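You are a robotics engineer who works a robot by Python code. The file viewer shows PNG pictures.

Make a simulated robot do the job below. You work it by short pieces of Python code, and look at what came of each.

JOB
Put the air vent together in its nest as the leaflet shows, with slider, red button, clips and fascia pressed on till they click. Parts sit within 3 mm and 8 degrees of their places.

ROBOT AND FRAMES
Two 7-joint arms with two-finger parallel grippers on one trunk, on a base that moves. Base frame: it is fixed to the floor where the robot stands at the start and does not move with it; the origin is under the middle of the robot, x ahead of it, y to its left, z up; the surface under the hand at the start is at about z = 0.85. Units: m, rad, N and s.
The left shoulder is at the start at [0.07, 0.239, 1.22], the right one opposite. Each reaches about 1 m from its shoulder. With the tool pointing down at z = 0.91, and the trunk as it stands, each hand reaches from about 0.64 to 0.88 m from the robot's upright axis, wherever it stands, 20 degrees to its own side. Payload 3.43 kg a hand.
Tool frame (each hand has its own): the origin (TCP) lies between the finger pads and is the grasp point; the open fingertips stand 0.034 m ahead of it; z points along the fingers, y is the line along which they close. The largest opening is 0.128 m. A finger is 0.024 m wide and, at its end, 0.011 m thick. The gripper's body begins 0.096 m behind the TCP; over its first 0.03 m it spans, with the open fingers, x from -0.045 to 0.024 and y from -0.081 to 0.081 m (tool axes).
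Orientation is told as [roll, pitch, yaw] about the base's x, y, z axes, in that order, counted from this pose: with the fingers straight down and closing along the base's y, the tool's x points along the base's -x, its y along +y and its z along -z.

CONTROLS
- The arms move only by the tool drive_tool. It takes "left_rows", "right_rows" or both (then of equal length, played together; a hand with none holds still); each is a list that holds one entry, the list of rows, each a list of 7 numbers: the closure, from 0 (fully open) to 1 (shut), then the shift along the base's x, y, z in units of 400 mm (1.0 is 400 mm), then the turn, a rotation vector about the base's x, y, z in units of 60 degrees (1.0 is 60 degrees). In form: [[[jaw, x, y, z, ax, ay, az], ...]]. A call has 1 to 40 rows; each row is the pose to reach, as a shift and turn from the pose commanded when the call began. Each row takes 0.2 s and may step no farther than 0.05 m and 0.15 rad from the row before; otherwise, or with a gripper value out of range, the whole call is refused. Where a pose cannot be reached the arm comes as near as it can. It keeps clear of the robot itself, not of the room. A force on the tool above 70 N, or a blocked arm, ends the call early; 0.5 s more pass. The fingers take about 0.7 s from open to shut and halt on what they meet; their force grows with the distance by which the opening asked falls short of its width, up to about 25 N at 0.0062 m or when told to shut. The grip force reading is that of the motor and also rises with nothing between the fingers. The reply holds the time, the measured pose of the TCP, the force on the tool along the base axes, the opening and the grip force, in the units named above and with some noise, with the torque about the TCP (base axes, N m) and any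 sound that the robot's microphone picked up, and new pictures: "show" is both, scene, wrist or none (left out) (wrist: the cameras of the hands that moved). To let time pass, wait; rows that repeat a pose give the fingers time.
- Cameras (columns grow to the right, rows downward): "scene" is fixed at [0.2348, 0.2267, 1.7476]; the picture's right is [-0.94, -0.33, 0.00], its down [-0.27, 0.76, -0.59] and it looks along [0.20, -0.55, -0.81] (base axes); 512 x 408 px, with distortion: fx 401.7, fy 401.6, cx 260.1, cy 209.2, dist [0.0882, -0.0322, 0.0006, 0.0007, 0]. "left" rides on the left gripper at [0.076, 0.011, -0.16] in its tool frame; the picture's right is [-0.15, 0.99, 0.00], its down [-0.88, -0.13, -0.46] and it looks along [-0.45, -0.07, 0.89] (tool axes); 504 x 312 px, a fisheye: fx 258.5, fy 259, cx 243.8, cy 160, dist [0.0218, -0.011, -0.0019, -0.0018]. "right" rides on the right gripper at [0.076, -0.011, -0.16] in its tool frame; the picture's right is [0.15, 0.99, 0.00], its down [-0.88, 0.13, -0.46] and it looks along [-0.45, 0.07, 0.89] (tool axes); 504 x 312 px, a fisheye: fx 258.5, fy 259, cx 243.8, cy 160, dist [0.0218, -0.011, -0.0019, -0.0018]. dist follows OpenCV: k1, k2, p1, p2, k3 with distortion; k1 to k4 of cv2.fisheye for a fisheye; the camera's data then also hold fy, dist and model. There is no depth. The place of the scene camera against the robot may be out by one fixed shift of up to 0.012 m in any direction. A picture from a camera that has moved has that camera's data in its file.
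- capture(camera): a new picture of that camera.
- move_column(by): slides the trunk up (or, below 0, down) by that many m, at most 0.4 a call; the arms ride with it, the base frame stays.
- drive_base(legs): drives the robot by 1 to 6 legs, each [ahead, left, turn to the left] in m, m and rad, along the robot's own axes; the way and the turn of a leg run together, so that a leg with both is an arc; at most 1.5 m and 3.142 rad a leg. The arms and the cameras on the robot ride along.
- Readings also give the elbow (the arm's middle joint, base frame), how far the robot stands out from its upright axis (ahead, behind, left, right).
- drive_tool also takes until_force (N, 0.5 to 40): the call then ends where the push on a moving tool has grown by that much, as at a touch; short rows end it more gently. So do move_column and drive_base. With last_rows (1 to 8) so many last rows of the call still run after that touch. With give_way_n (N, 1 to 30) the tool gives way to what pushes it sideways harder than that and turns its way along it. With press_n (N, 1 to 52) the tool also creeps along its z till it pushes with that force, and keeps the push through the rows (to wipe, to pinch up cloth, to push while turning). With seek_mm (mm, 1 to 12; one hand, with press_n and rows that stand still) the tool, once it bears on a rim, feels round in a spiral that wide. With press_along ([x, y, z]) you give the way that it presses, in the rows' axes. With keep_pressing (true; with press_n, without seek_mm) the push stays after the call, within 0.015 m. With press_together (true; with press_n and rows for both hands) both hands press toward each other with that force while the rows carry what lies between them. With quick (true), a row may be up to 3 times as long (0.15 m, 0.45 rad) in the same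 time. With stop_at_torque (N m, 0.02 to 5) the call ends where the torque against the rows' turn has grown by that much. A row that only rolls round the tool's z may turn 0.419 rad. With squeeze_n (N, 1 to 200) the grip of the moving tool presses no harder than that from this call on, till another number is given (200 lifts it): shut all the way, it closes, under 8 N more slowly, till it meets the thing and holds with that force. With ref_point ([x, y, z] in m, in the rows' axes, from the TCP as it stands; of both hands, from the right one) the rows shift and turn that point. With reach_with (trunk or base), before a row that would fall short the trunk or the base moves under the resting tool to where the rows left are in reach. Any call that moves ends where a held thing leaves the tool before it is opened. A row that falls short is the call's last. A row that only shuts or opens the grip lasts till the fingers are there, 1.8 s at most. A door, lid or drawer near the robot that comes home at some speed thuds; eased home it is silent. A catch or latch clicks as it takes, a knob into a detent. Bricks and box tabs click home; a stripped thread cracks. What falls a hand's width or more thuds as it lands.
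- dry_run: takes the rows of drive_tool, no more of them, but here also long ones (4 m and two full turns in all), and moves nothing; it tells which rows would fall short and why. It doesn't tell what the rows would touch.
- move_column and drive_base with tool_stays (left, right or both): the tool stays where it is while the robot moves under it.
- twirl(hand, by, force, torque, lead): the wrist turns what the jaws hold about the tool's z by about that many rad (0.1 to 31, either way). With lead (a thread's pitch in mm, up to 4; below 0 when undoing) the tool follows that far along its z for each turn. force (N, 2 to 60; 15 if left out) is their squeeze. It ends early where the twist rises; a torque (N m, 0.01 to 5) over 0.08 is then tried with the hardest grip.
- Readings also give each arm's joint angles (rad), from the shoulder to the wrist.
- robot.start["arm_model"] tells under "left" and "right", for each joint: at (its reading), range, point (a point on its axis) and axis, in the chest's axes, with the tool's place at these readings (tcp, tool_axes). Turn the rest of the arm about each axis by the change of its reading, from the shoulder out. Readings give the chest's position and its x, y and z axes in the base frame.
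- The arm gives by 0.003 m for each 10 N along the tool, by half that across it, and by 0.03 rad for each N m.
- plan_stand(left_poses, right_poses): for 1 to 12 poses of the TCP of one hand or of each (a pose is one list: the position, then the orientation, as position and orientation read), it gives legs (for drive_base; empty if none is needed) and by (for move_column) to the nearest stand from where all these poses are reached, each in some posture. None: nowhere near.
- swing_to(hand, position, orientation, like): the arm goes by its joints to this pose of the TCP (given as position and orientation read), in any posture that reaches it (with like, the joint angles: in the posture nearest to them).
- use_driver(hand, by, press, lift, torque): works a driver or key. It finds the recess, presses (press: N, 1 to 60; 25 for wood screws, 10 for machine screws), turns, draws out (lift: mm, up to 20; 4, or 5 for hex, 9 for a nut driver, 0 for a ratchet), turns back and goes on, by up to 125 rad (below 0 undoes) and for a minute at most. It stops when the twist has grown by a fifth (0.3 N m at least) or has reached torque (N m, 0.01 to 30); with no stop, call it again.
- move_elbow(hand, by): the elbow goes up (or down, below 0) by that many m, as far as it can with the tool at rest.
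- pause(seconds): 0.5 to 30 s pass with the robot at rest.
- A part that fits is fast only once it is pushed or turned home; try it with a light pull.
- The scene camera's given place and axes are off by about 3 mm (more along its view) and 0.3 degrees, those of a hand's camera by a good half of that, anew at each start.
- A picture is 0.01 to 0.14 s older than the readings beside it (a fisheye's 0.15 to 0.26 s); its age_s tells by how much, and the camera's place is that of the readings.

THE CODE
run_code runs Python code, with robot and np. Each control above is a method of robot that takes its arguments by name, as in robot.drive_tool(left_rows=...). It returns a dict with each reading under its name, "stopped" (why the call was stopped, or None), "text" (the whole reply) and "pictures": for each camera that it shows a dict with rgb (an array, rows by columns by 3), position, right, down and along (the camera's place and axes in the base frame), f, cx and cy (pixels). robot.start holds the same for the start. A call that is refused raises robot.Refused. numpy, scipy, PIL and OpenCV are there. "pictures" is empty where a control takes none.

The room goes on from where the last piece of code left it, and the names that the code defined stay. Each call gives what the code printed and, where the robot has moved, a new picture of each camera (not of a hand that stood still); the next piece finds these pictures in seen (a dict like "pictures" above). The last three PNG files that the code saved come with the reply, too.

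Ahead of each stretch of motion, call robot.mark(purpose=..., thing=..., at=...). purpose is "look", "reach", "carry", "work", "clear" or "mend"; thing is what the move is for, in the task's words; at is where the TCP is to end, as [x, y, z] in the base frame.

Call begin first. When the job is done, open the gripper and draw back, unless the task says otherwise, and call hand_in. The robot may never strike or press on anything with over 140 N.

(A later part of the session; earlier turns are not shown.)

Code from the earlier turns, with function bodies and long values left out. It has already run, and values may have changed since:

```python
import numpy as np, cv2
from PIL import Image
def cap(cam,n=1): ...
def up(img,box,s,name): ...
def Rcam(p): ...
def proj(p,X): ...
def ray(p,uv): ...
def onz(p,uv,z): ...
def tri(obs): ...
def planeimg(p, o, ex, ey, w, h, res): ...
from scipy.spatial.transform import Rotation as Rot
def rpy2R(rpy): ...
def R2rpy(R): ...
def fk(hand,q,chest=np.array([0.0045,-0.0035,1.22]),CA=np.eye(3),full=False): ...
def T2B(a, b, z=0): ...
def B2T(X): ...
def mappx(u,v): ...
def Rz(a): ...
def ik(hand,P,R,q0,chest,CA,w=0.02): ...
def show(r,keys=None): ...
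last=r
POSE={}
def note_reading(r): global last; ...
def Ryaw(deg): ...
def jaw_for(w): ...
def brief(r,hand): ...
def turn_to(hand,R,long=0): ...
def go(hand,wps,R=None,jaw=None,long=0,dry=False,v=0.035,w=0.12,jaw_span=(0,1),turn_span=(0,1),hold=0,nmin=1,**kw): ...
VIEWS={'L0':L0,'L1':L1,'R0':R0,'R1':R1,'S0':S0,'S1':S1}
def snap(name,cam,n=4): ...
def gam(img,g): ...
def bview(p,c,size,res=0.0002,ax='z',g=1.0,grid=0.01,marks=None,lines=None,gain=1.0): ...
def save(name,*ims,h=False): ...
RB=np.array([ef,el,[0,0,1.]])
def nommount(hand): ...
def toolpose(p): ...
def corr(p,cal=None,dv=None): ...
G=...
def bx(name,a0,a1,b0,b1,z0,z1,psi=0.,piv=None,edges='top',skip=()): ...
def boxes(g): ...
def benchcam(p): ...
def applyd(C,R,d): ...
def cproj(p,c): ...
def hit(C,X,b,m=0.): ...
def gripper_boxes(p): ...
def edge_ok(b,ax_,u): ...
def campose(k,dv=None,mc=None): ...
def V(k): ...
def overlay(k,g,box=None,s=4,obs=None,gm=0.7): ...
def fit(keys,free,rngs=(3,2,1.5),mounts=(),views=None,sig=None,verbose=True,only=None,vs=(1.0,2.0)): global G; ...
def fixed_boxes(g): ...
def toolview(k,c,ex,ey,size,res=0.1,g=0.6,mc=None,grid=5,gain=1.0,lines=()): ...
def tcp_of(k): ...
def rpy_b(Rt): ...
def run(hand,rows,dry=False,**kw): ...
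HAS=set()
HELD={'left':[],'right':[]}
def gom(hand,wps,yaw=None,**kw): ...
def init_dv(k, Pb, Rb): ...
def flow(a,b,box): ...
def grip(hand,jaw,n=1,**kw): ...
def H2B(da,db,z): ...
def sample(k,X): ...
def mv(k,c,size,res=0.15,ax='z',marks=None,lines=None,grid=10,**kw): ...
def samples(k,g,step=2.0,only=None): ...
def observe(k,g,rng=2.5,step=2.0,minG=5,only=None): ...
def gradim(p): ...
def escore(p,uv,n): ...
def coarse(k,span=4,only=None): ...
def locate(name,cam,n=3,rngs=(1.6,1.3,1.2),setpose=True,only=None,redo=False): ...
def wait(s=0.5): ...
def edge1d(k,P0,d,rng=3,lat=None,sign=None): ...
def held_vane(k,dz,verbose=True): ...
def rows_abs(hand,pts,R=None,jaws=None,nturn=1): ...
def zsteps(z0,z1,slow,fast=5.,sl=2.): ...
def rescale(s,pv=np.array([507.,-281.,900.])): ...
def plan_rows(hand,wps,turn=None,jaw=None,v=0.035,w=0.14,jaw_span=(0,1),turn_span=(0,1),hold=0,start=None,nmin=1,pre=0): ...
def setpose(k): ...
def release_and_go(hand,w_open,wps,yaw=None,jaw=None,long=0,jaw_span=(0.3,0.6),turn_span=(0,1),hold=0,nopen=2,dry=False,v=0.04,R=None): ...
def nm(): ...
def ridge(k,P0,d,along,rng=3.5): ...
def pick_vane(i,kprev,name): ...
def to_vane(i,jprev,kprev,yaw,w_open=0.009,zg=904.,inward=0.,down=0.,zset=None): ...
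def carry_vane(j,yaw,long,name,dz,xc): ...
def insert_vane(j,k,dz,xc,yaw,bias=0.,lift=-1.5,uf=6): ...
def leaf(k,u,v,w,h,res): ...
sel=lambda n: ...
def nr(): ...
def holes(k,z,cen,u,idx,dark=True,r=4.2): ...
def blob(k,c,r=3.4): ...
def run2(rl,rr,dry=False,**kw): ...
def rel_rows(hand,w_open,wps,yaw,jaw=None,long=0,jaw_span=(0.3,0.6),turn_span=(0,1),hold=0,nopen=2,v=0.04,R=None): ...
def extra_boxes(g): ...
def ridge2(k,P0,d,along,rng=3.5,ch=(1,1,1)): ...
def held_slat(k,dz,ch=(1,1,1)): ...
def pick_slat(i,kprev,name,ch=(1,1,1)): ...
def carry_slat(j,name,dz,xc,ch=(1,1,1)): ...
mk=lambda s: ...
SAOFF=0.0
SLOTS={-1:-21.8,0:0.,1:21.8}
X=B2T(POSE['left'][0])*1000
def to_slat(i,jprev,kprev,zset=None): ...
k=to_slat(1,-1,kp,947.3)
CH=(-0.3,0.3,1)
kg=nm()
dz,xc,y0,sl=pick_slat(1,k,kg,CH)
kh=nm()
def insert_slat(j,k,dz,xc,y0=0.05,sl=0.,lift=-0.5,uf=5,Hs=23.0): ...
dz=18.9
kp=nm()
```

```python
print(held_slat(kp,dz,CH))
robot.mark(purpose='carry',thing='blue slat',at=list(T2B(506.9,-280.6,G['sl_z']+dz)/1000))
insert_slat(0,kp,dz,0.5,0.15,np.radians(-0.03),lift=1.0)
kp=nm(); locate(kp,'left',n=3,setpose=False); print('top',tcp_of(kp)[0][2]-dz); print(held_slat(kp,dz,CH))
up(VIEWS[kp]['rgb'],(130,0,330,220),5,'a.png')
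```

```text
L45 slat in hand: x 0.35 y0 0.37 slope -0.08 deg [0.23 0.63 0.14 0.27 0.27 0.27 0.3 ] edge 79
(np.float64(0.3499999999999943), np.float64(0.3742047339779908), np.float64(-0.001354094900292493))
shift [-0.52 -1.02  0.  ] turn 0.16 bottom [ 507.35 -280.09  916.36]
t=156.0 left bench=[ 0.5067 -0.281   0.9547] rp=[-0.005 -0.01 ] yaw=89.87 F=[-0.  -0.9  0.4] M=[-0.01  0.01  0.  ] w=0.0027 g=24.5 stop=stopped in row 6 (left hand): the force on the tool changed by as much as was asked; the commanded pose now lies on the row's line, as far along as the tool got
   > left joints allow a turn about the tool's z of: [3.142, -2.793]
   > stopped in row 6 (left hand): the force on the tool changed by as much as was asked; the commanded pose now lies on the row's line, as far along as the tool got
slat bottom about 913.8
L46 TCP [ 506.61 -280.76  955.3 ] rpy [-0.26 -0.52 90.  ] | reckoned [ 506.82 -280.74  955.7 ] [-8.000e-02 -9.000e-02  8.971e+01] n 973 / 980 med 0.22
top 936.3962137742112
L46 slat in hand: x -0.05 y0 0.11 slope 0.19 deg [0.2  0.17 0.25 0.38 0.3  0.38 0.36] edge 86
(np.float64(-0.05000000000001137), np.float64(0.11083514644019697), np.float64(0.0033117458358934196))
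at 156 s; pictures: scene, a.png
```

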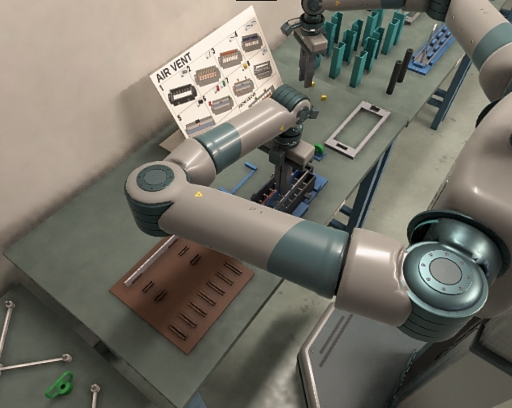

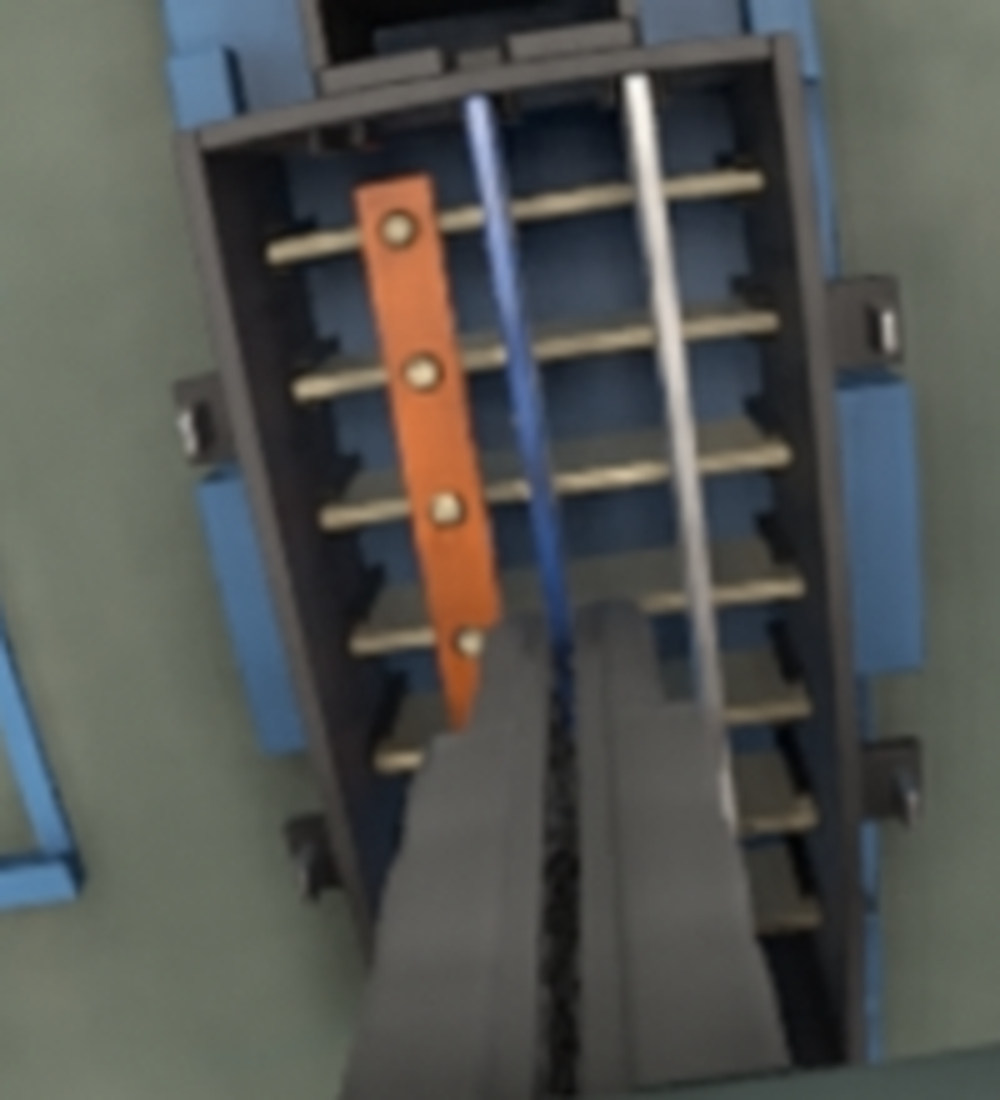

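```python
setpose(kp); X=B2T(POSE['left'][0])*1000
robot.mark(purpose='mend',thing='blue slat, left end on a seat rib',at=list(T2B(506.9,-281.4,959)/1000))
R=Rot.from_rotvec([0,0,np.radians(-0.15)]).as_matrix()@POSE['left'][1]
t_=X+[0.25,-0.7,3.5]
r=run('left',rows_abs('left',[X+[0,0,2.5],t_,t_,t_,t_],R,nturn=2))
kp=nm(); locate(kp,'left',n=6,setpose=False); print('top',tcp_of(kp)[0][2]-dz); print(held_slat(kp,dz,CH))
S_=snap('S2','scene',6); up(S_['rgb'],(235,160,325,240),12,'a.png')
save('b.png',*[toolview(k_,(62,0,dz-1.8),(0,1,0),(-1,0,0),(14,70),0.06,g=0.7,grid=5) for k_ in(kg,kh,'L45','L46',kp)],h=True)
```

```text
t=157.2 left bench=[ 0.5082 -0.2791  0.9577] rp=[ 0.001 -0.002] yaw=89.87 F=[ 0.  -0.4  0.1] M=[-0.01  0.04  0.  ] w=0.0027 g=25.0 stop=None
   > left_mean force: [0.01, -0.01, -0.08]
   > right_mean force: [-0.12, -0.03, 0.38]
   > left joints allow a turn about the tool's z of: [3.142, -2.793]
L47 TCP [ 506.72 -280.34  959.04] rpy [ 2.000e-02 -5.000e-02  9.004e+01] | reckoned [ 506.86 -281.46  958.8 ] [-0.13 -0.22 89.79] n 959 / 968 med 0.22
top 940.1439874306536
L47 slat in hand: x -0.05 y0 0.15 slope 0.20 deg [0.21 0.28 0.27 0.44 0.37 0.39 0.42] edge 78
(np.float64(-0.05000000000001137), np.float64(0.15253284717739976), np.float64(0.0034579357111949203))
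at 157 s; pictures: scene, left, a.png, b.png
```

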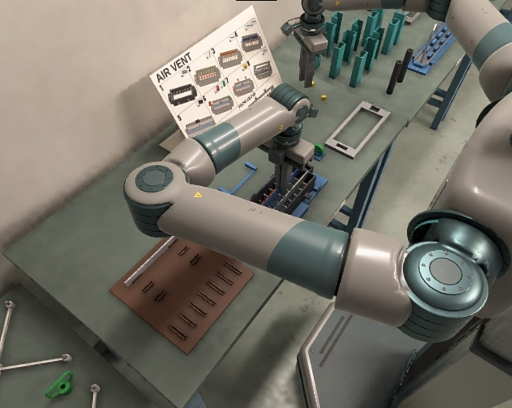

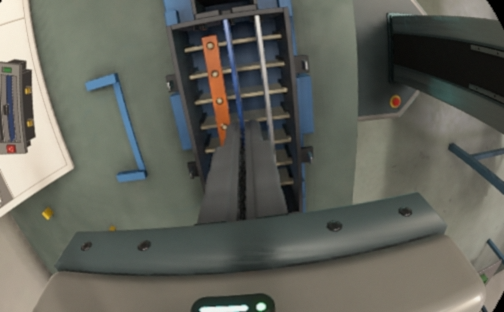

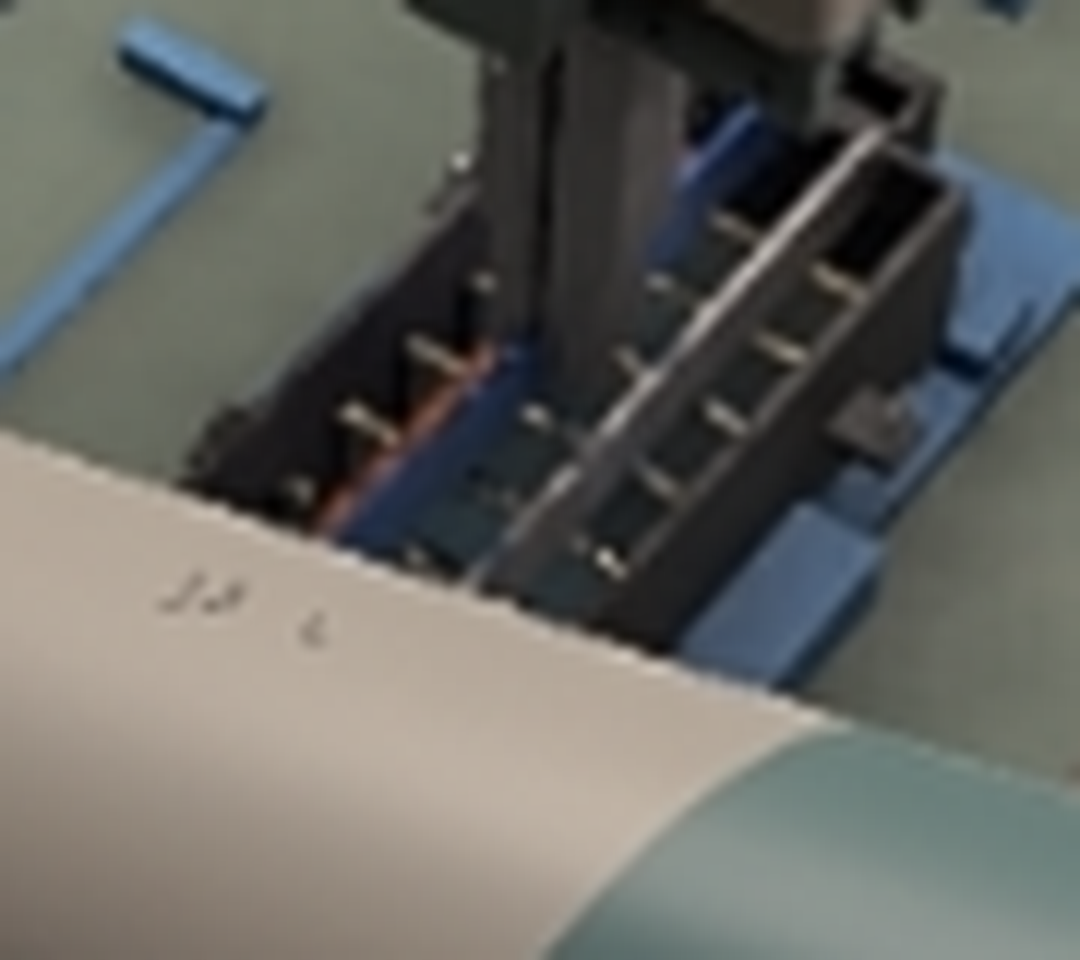

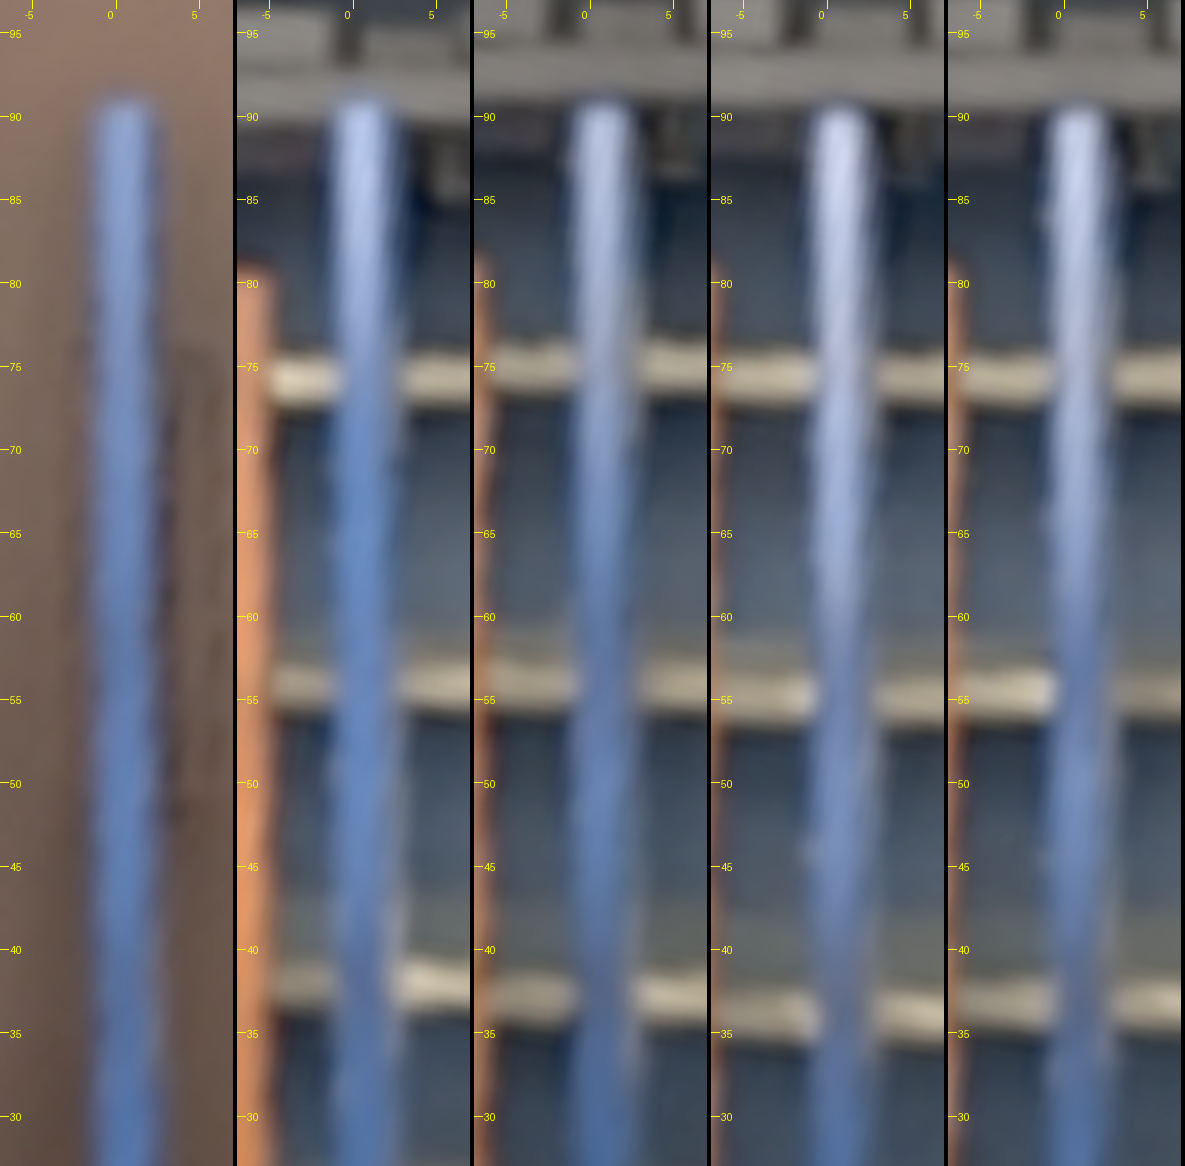

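```python
setpose(kp); X=B2T(POSE['left'][0])*1000
R=Rot.from_rotvec([0,0,np.radians(-0.22)]).as_matrix()@POSE['left'][1]
t_=X+[0.2,-1.4,0]
r=run('left',rows_abs('left',[t_,t_,t_,t_],R,nturn=1))
kp=nm(); locate(kp,'left',n=6,setpose=False); print('top',tcp_of(kp)[0][2]-dz); print(held_slat(kp,dz,CH))
save('b.png',*[toolview(k_,(80,0,dz-1.8+20),(0,1,0),(-1,0,0),(50,30),0.05,g=0.55,gain=1.2,grid=5) for k_ in('L47',kp)])
```

```text
t=158.0 left bench=[ 0.5089 -0.2821  0.9579] rp=[ 0.004 -0.003] yaw=89.52 F=[0.1 1.1 0.2] M=[ 0.05 -0.02  0.02] w=0.0027 g=25.1 stop=None
   > left_mean force: [0.08, 0.2, -0.37]
   > right_mean force: [0.03, 0.55, 0.08]
   > left joints allow a turn about the tool's z of: [3.142, -2.793]
L48 TCP [ 506.72 -282.5   959.18] rpy [ 7.000e-02 -1.800e-01  8.955e+01] | reckoned [ 506.92 -281.74  959.04] [-8.000e-02 -1.700e-01  8.977e+01] n 952 / 962 med 0.2
top 940.2848402680133
L48 slat in hand: x -0.15 y0 0.17 slope 0.18 deg [0.24 0.23 0.3  0.49 0.33 0.4  0.42] edge 64
(np.float64(-0.15000000000000568), np.float64(0.17363158651577468), np.float64(0.003150900146385546))
at 158 s; pictures: scene, b.png
```

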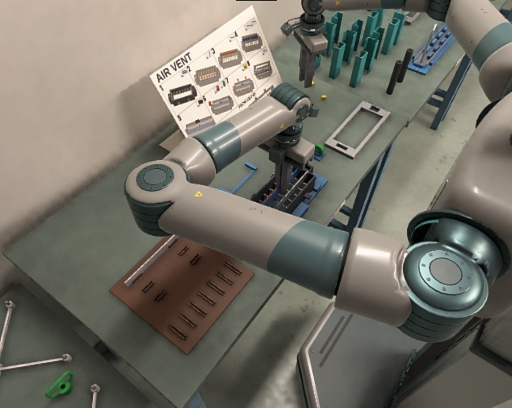

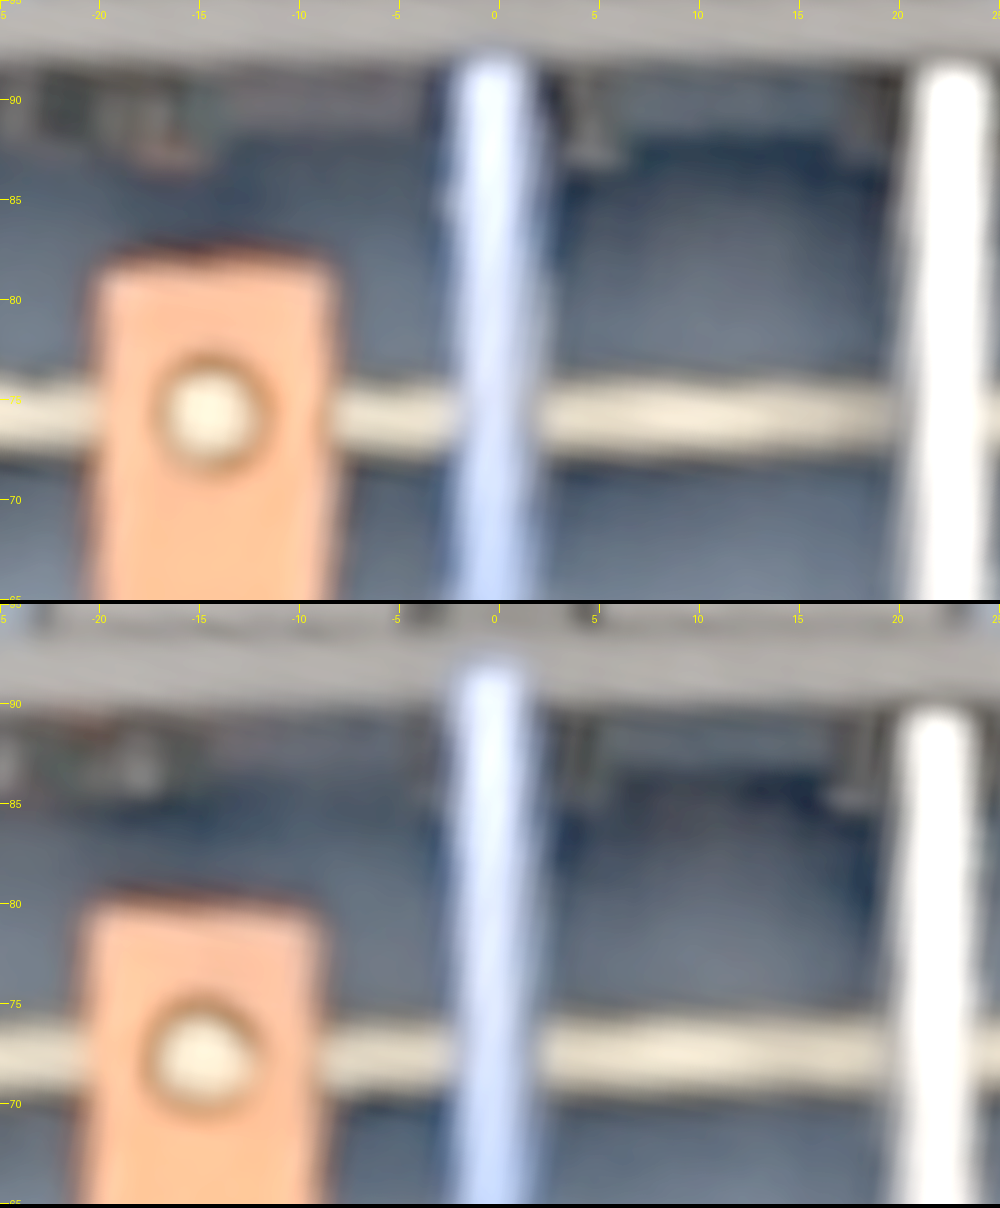

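```python
setpose(kp); X=B2T(POSE['left'][0])*1000
robot.mark(purpose='carry',thing='blue slat',at=list(T2B(506.9,-281.6,945)/1000))
pts=[X+[0.1,0.1,-1.5],X+[0.15,0.2,-3],X+[0.2,0.3,-4.5],X+[0.2,0.4,-6],X+[0.2,0.5,-8],X+[0.2,0.6,-10],X+[0.2,0.8,-12],X+[0.2,0.9,-13.5],X+[0.2,1.0,-15],X+[0.2,1.0,-16.5]]
r=run('left',rows_abs('left',pts),until_force=8)
kp=nm(); locate(kp,'left',n=4,setpose=False); print('top',tcp_of(kp)[0][2]-dz); print(held_slat(kp,dz,CH))
save('b.png',*[toolview(k_,(62,0,dz-1.8),(0,1,0),(-1,0,0),(14,70),0.06,g=0.7,grid=5) for k_ in(kh,'L48',kp)],h=True)
```

```text
t=160.4 left bench=[ 0.508  -0.2816  0.9439] rp=[0.002 0.011] yaw=89.46 F=[-1.   1.5  4.8] M=[-0.38  0.05 -0.04] w=0.0027 g=25.2 stop=None
   > left joints allow a turn about the tool's z of: [3.142, -2.967]
L49 TCP [ 507.05 -281.23  946.76] rpy [2.000e-02 6.700e-01 8.945e+01] | reckoned [ 506.92 -281.5   942.68] [-4.000e-02 -1.700e-01  8.959e+01] n 982 / 989 med 0.24
top 927.8606649839415
L49 slat in hand: x 0.25 y0 0.16 slope 0.17 deg [0.13 0.4  0.24 0.33 0.36 0.37 0.39] edge 56
(np.float64(0.2499999999999858), np.float64(0.155380678484181), np.float64(0.0029961354045773903))
at 160 s; pictures: scene, left, b.png
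```

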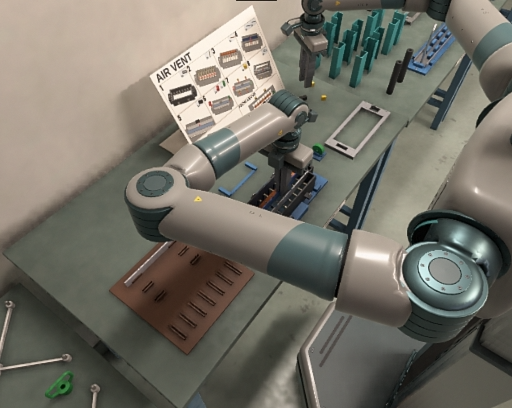

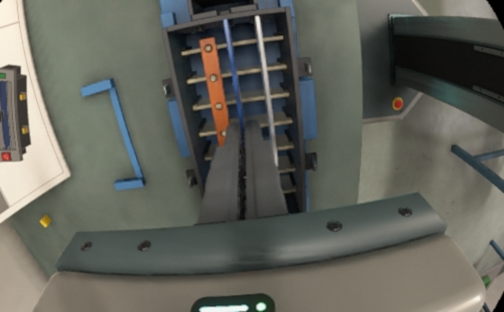

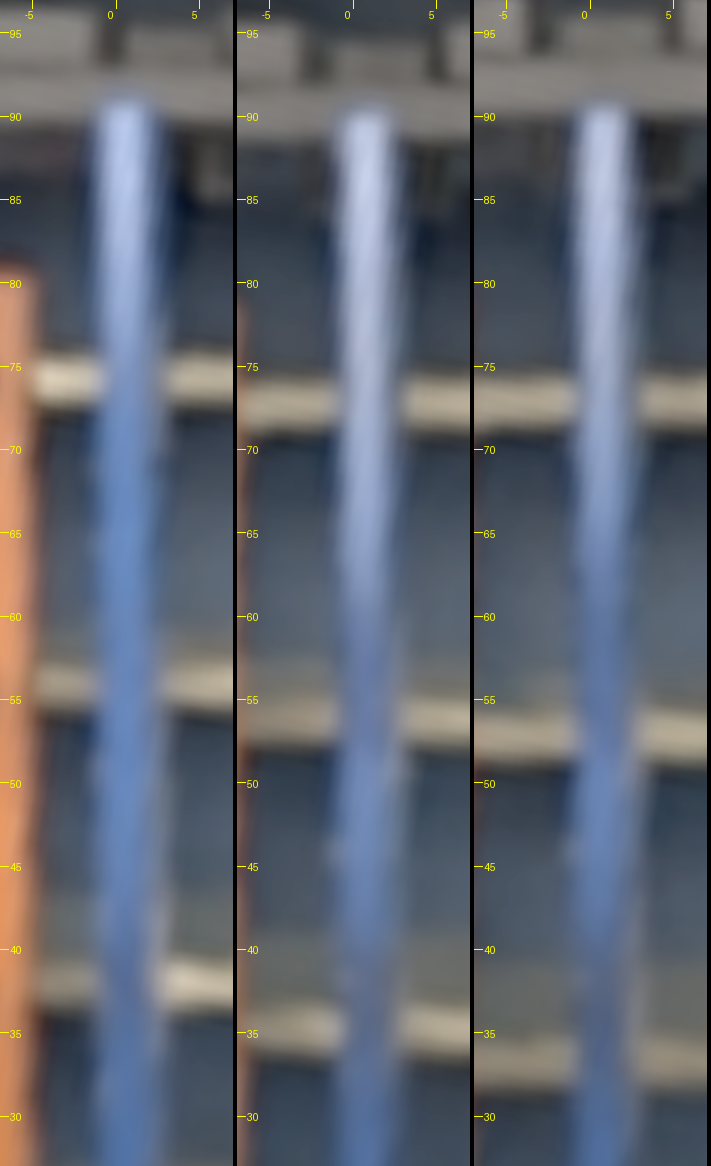

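```python
def to_slat(i,jprev,kprev=None,zset=None):
    if kprev: setpose(kprev)
    if zset is not None: POSE['left'][0][2]=zset/1000
    X=B2T(POSE['left'][0])*1000; tgt=np.array([G[f'sa{i}'],G[f'sb{i}'],899.]); aim=tgt+[1.2,0.2,0]
    robot.mark(purpose='reach',thing='next slat',at=list(T2B(*tgt)/1000))
    mid=X*0.7+aim*0.3; mid[2]=988; mid2=X*0.18+aim*0.82; mid2[2]=968
    rows=rel_rows('left',0.010,[X+[0,0,18],X+[1,4,36],mid,mid2,aim+[-1,-2,44],aim+[0,0,26],aim],90+G['tpsi'],jaw=jaw_for(0.016))
    run('left',rows); HELD['left']=[]; HAS.add(f'q{jprev}')
    k=nm(); locate(k,'left',n=2,setpose=False); return k
k=to_slat(2,0)
kg=nm(); dz,xc,y0,sl=pick_slat(2,k,kg); print(dz)
assert 0.001<last['left_width']<0.005
kh=nm(); carry_slat(1,kh,dz,xc-0.6)
save('a.png',overlay(kh,G,(100,0,400,220),5.5))
S_=snap('S3','scene',4); up(S_['rgb'],(235,150,325,240),10,'b.png')
```

```text
t=164.9 left bench=[0.6598 0.0496 0.8964] rp=[-0.002  0.005] yaw=89.35 F=[-0.1  1.  -1.4] M=[-0.02 -0.02  0.02] w=0.0152 g=0.1 stop=None
   > left joints allow a turn about the tool's z of: [2.094, -3.665]
L50 TCP [657.58  46.08 898.83] rpy [-0.38  0.31 89.49] | reckoned [659.1   46.05 899.  ] [ 0.    0.   89.66] n 288 / 294 med 0.16
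centring [0.37 0.   0.  ] model 0.32
t=165.9 left bench=[0.66   0.0467 0.8968] rp=[0.    0.005] yaw=89.35 F=[-0.2  0.4  0.1] M=[0.   0.03 0.  ] w=0.0022 g=25.2 stop=None
   > left_mean force: [0.14, 0.16, -0.18]
   > right_mean force: [-0.07, 0.01, -0.34]
   > left joints allow a turn about the tool's z of: [2.094, -3.665]
L51 TCP [658.29  45.08 898.38] rpy [-0.18  0.29 89.48] | reckoned [659.1   46.05 899.  ] [ 0.    0.   89.66] n 224 / 224 med 0.12
L51 slat in hand: x -0.85 y0 0.25 slope -0.07 deg [0.27 0.19 0.17 0.23 0.14 0.14 0.2 ] edge 105
19.36239403902016
t=169.7 left bench=[ 0.5303 -0.2828  0.9682] rp=[-0.001 -0.003] yaw=89.92 F=[-0.2  1.2  0.1] M=[ 0.02  0.01 -0.02] w=0.0022 g=24.8 stop=None
   > left_mean force: [-0.09, -0.23, 0.01]
   > right_mean force: [0.01, 0.16, -0.14]
   > left joints allow a turn about the tool's z of: [2.967, -2.967]
L52 TCP [ 528.39 -282.21  969.09] rpy [-6.000e-02  1.000e-02  9.006e+01] | reckoned [ 528.62 -282.66  967.93] [ 0.    0.   89.73] n 1070 / 1081 med 0.25
L52 slat in hand: x -0.90 y0 0.42 slope -0.15 deg [0.32 0.4  0.27 0.29 0.26 0.21 0.22] edge 119
at 170 s; pictures: scene, left, a.png, b.png
```

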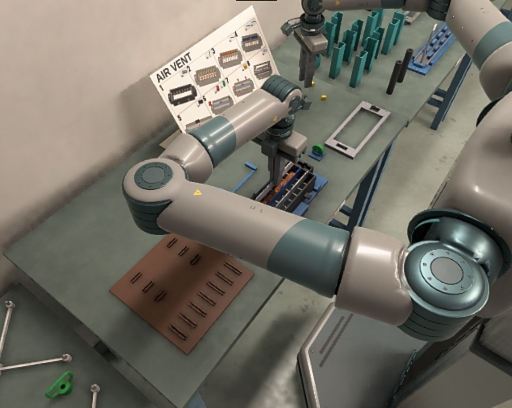

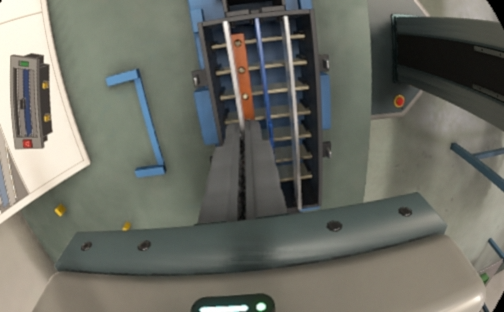

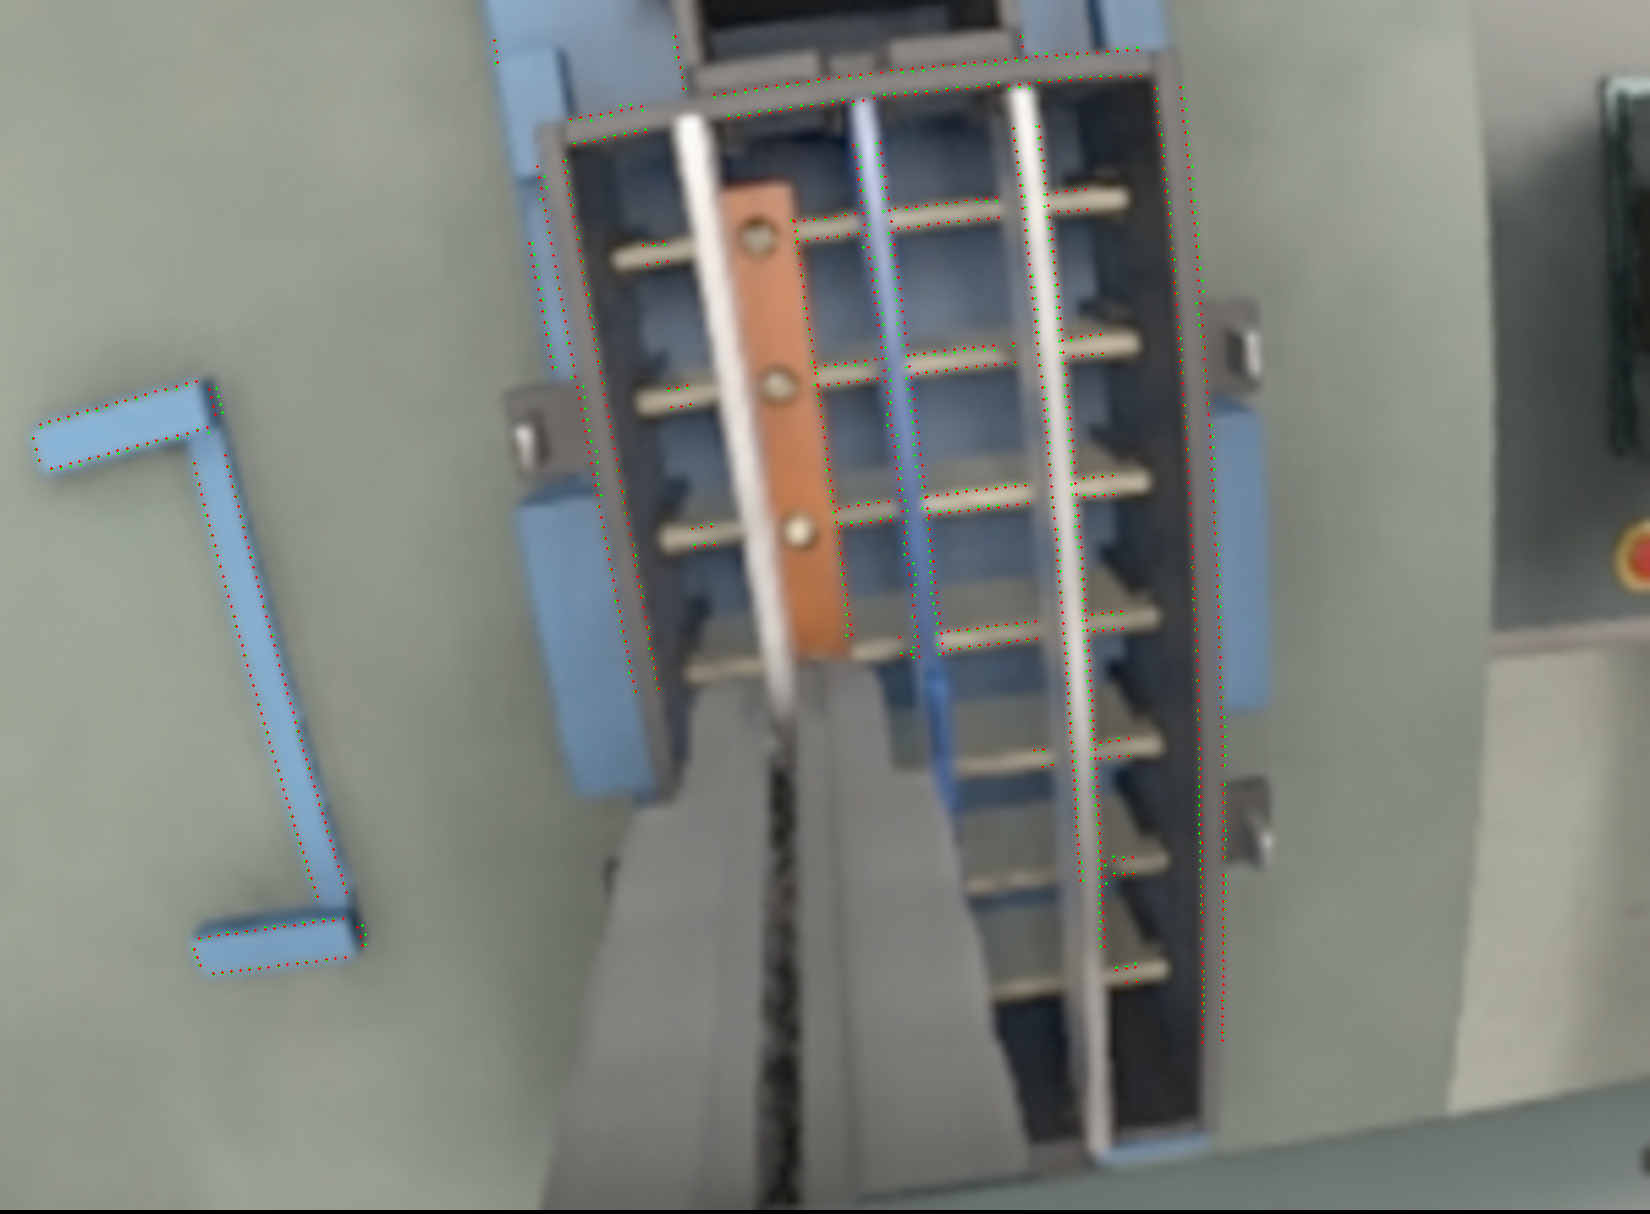

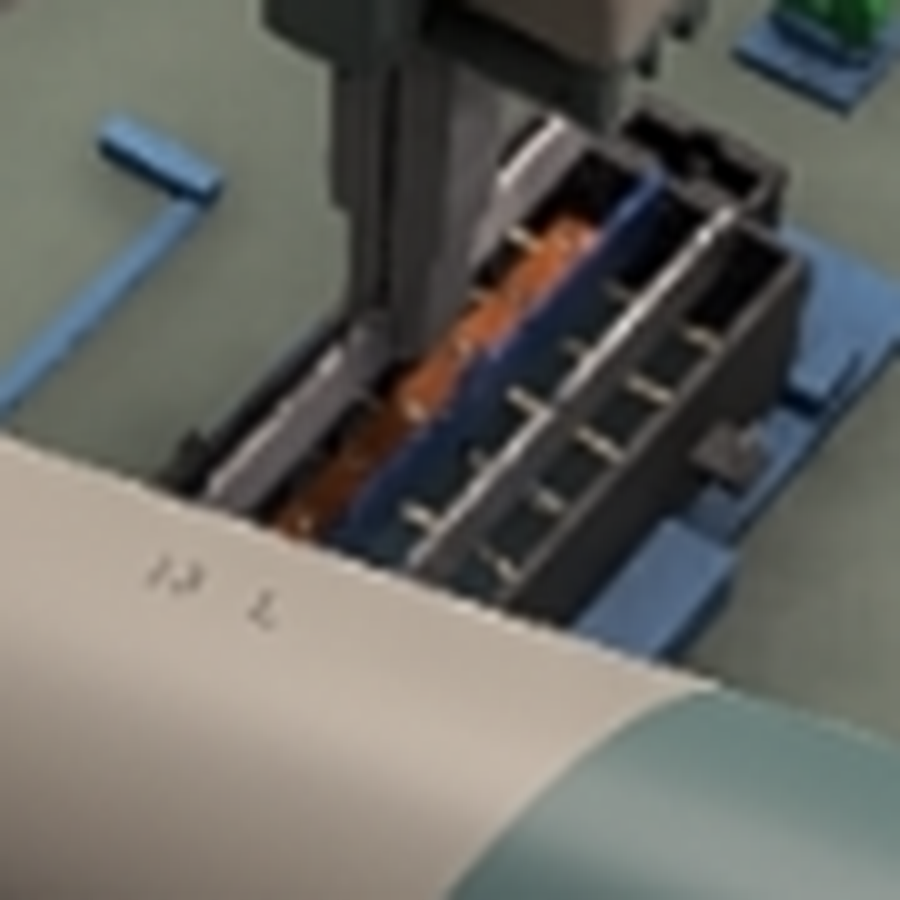

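```python
def slat_state(k,dz,xc,y0,j,Hs=22.5):
    X,Rt=tcp_of(k); 
    for s in(1,-1):
        c=X+Rt@np.array([xc+s*G['sL']/2,y0,dz+Hs]); t_=H2B(SLOTS[j],-s*G['sL']/2,0)
        print('right' if s>0 else 'left ',c.round(2),'err',(c-t_)[:2].round(2))
xc=-0.88; y0=0.15; dz=19.4
slat_state(kh,dz,xc,y0,1)
X=B2T(POSE['left'][0])*1000
R=Rot.from_rotvec([0,0,np.radians(-0.2)]).as_matrix()@POSE['left'][1]
t_=X+[0.3,0.0,-4.8]
r=run('left',rows_abs('left',[X+[0.3,0,-2.5],t_,t_,t_,t_],R,nturn=1))
kh2=nm(); locate(kh2,'left',n=4); slat_state(kh2,dz,xc,y0,1)
```

```text
right [ 528.38 -370.19  927.2 ] err [ 0.18 -0.13]
left  [ 528.19 -192.49  927.17] err [-0.86 -0.13]
t=170.8 left bench=[ 0.529  -0.2816  0.9616] rp=[-0.001 -0.002] yaw=89.29 F=[ 0.5 -0.   0.1] M=[ 0.01  0.   -0.02] w=0.0022 g=25.4 stop=None
   > left_mean force: [-0.16, -0.15, -0.12]
   > right_mean force: [-0.02, 0.15, 0.11]
   > left joints allow a turn about the tool's z of: [2.967, -2.967]
L53 TCP [ 529.04 -281.25  963.58] rpy [-0.000e+00 -7.000e-02  8.953e+01] | reckoned [ 528.69 -282.21  964.29] [-3.000e-02  1.000e-02  8.979e+01] n 1090 / 1115 med 0.25
right [ 528.17 -369.16  921.56] err [-0.03  0.9 ]
left  [ 529.63 -191.47  921.79] err [0.58 0.89]
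at 171 s; pictures: scene, left
```

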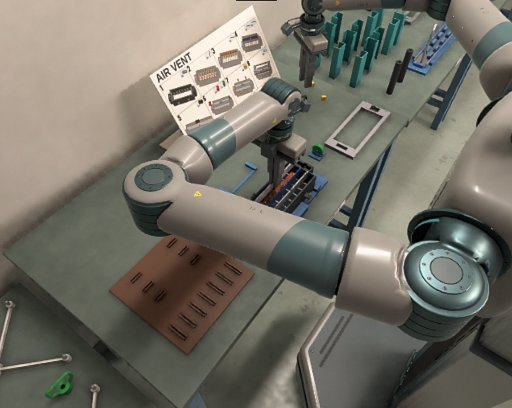

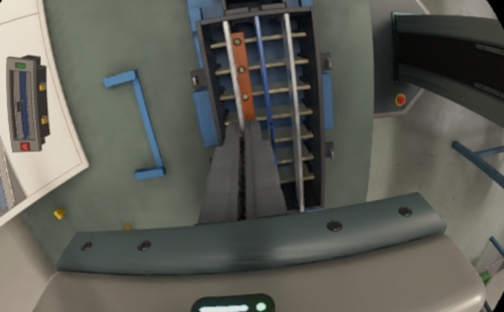

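```python
import inspect
print(SAOFF,SLOTS,kh2,dz,xc,y0)
slat_state(kh2,dz,xc,y0,1)
X,Rt=tcp_of(kh2); print(X,rpy_b(Rt),B2T(POSE['left'][0])*1000, rpy_b(RB@POSE['left'][1]))
print({k:(round(v,2) if isinstance(v,float) else v) for k,v in G.items()})
```

```text
0.0 {-1: -21.8, 0: 0.0, 1: 21.8} L53 19.4 -0.88 0.15
right [ 528.17 -369.16  921.56] err [-0.03  0.9 ]
left  [ 529.63 -191.47  921.79] err [0.58 0.89]
[ 529.04363168 -281.25288607  963.57746527] [-1.27002047e-03 -7.37155560e-02  8.95289818e+01] [ 529.04363168 -281.25288607  963.57746527] [-1.56839601e-02 -3.39181905e-02  8.95816757e+01]
{'psi': np.float64(-0.25), 'tpsi': np.float64(-0.34), 'hpsi': np.float64(-0.27), 'ta0': np.float64(438.53), 'ta1': np.float64(688.84), 'tb0': np.float64(-73.41), 'tb1': np.float64(169.12), 'tz': np.float64(852.98), 'vL': np.float64(82.29), 'vT': np.float64(3.19), 'vz': np.float64(886.06), 'vz0': np.float64(857.85), 'sL': 177.7, 'sT': np.float64(3.59), 'sz': np.float64(879.33), 'na': np.float64(506.81), 'nb': np.float64(-281.3), 'nA': np.float64(119.2), 'nB': np.float64(292.49), 'nz': np.float64(859.9), 'ha': np.float64(506.82), 'hb': np.float64(-281.11), 'hA': np.float64(91.1), 'hB': np.float64(186.89), 'hw': np.float64(3.72), 'hz': np.float64(920.27), 'hz0': np.float64(865.88), 'lA': np.float64(47.31), 'lB': np.float64(22.74), 'lz': np.float64(912.24), 'lo': np.float64(1.0), 'rA': np.float64(47.25), 'rB': np.float64(22.93), 'rz': np.float64(920.13), 'ua0': np.float64(635.19), 'ua1': np.float64(677.06), 'ub': np.float64(-282.07), 'uB': np.float64(130.07), 'uw': np.float64(9.66), 'uz': np.float64(858.28), 'uw2': np.float64(7.13), 'gA': np.float64(14.05), 'gB': np.float64(15.06), 'gb': np.float64(45.17), 'gz': np.float64(887.96), 'va0': np.float64(488.25), 'vb0': np.float64(-48.11),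 'va1': np.float64(488.32), 'vb1': np.float64(-16.03), 'va2': np.float64(488.47), 'vb2': np.float64(15.96), 'va3': np.float64(488.8), 'vb3': np.float64(47.92), 'va4': np.float64(488.94), 'vb4': np.float64(79.95), 'va5': np.float64(489.01), 'vb5': np.float64(111.97), 'va6': np.float64(489.24), 'vb6': np.float64(143.89), 'sa0': np.float64(578.36), 'sb0': np.float64(46.9), 'sa1': np.float64(618.19), 'sb1': np.float64(45.95), 'sa2': np.float64(657.9), 'sb2': np.float64(45.85), 'pz': np.float64(894.29), 'ka': np.float64(631.63), 'kb': np.float64(-566.42), 'kpsi': np.float64(12.85), 'kL': np.float64(159.22), 'kW': np.float64(12.18), 'kz': np.float64(857.71), 'fa': np.float64(479.87), 'fb': np.float64(-666.0), 'fpsi': np.float64(-0.08), 'fA': np.float64(99.77), 'fB': np.float64(242.09), 'fz': np.float64(862.59), 'fa_in': np.float64(77.42), 'fb_in': np.float64(179.96), 'fwA': np.float64(36.17), 'fwB': np.float64(12.74), 'fwb': np.float64(103.51), 'frA': np.float64(30.49), 'frB': np.float64(20.79), 'frb': np.float64(-106.31), 'wa': np.float64(525.75), 'wb': np.float64(-500.33), 'wS': np.float64(39.15), 'wz': np.float64(856.2), 'sl_z': 926.0}
at 171 s; pictures: none, as the robot has not moved
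```

```python
robot.mark(purpose='carry',thing='grey slat',at=[float(x) for x in T2B(528.8,-282.1,944)/1000])
zb=insert_slat(1,kh2,dz,xc,y0,sl=np.radians(-0.2),lift=0.,uf=5)
k=nm(); locate(k,'left',setpose=False); slat_state(k,dz,xc,y0,1)
Image.fromarray(VIEWS[k]['rgb']).resize((1008,624),Image.LANCZOS).save('a.png')
```

```text
shift [-0.28 -0.9   0.  ] turn -0.0 bottom [ 528.9  -280.32  921.18]
t=173.3 left bench=[ 0.5295 -0.2825  0.9442] rp=[-0.001  0.005] yaw=89.52 F=[-0.1 -0.2  3.8] M=[-0.37  0.   -0.01] w=0.0022 g=24.9 stop=None
   > left joints allow a turn about the tool's z of: [2.967, -2.967]
slat bottom about 902.8
L54 TCP [ 528.98 -282.62  945.97] rpy [-0.27  0.36 89.53] | reckoned [ 528.76 -282.15  945.2 ] [-2.000e-02 -2.000e-02  8.958e+01] n 1132 / 1146 med 0.26
right [ 528.3  -370.85  904.63] err [ 0.11 -0.79]
left  [ 529.76 -193.16  903.5 ] err [ 0.71 -0.8 ]
at 173 s; pictures: scene, left, a.png
```

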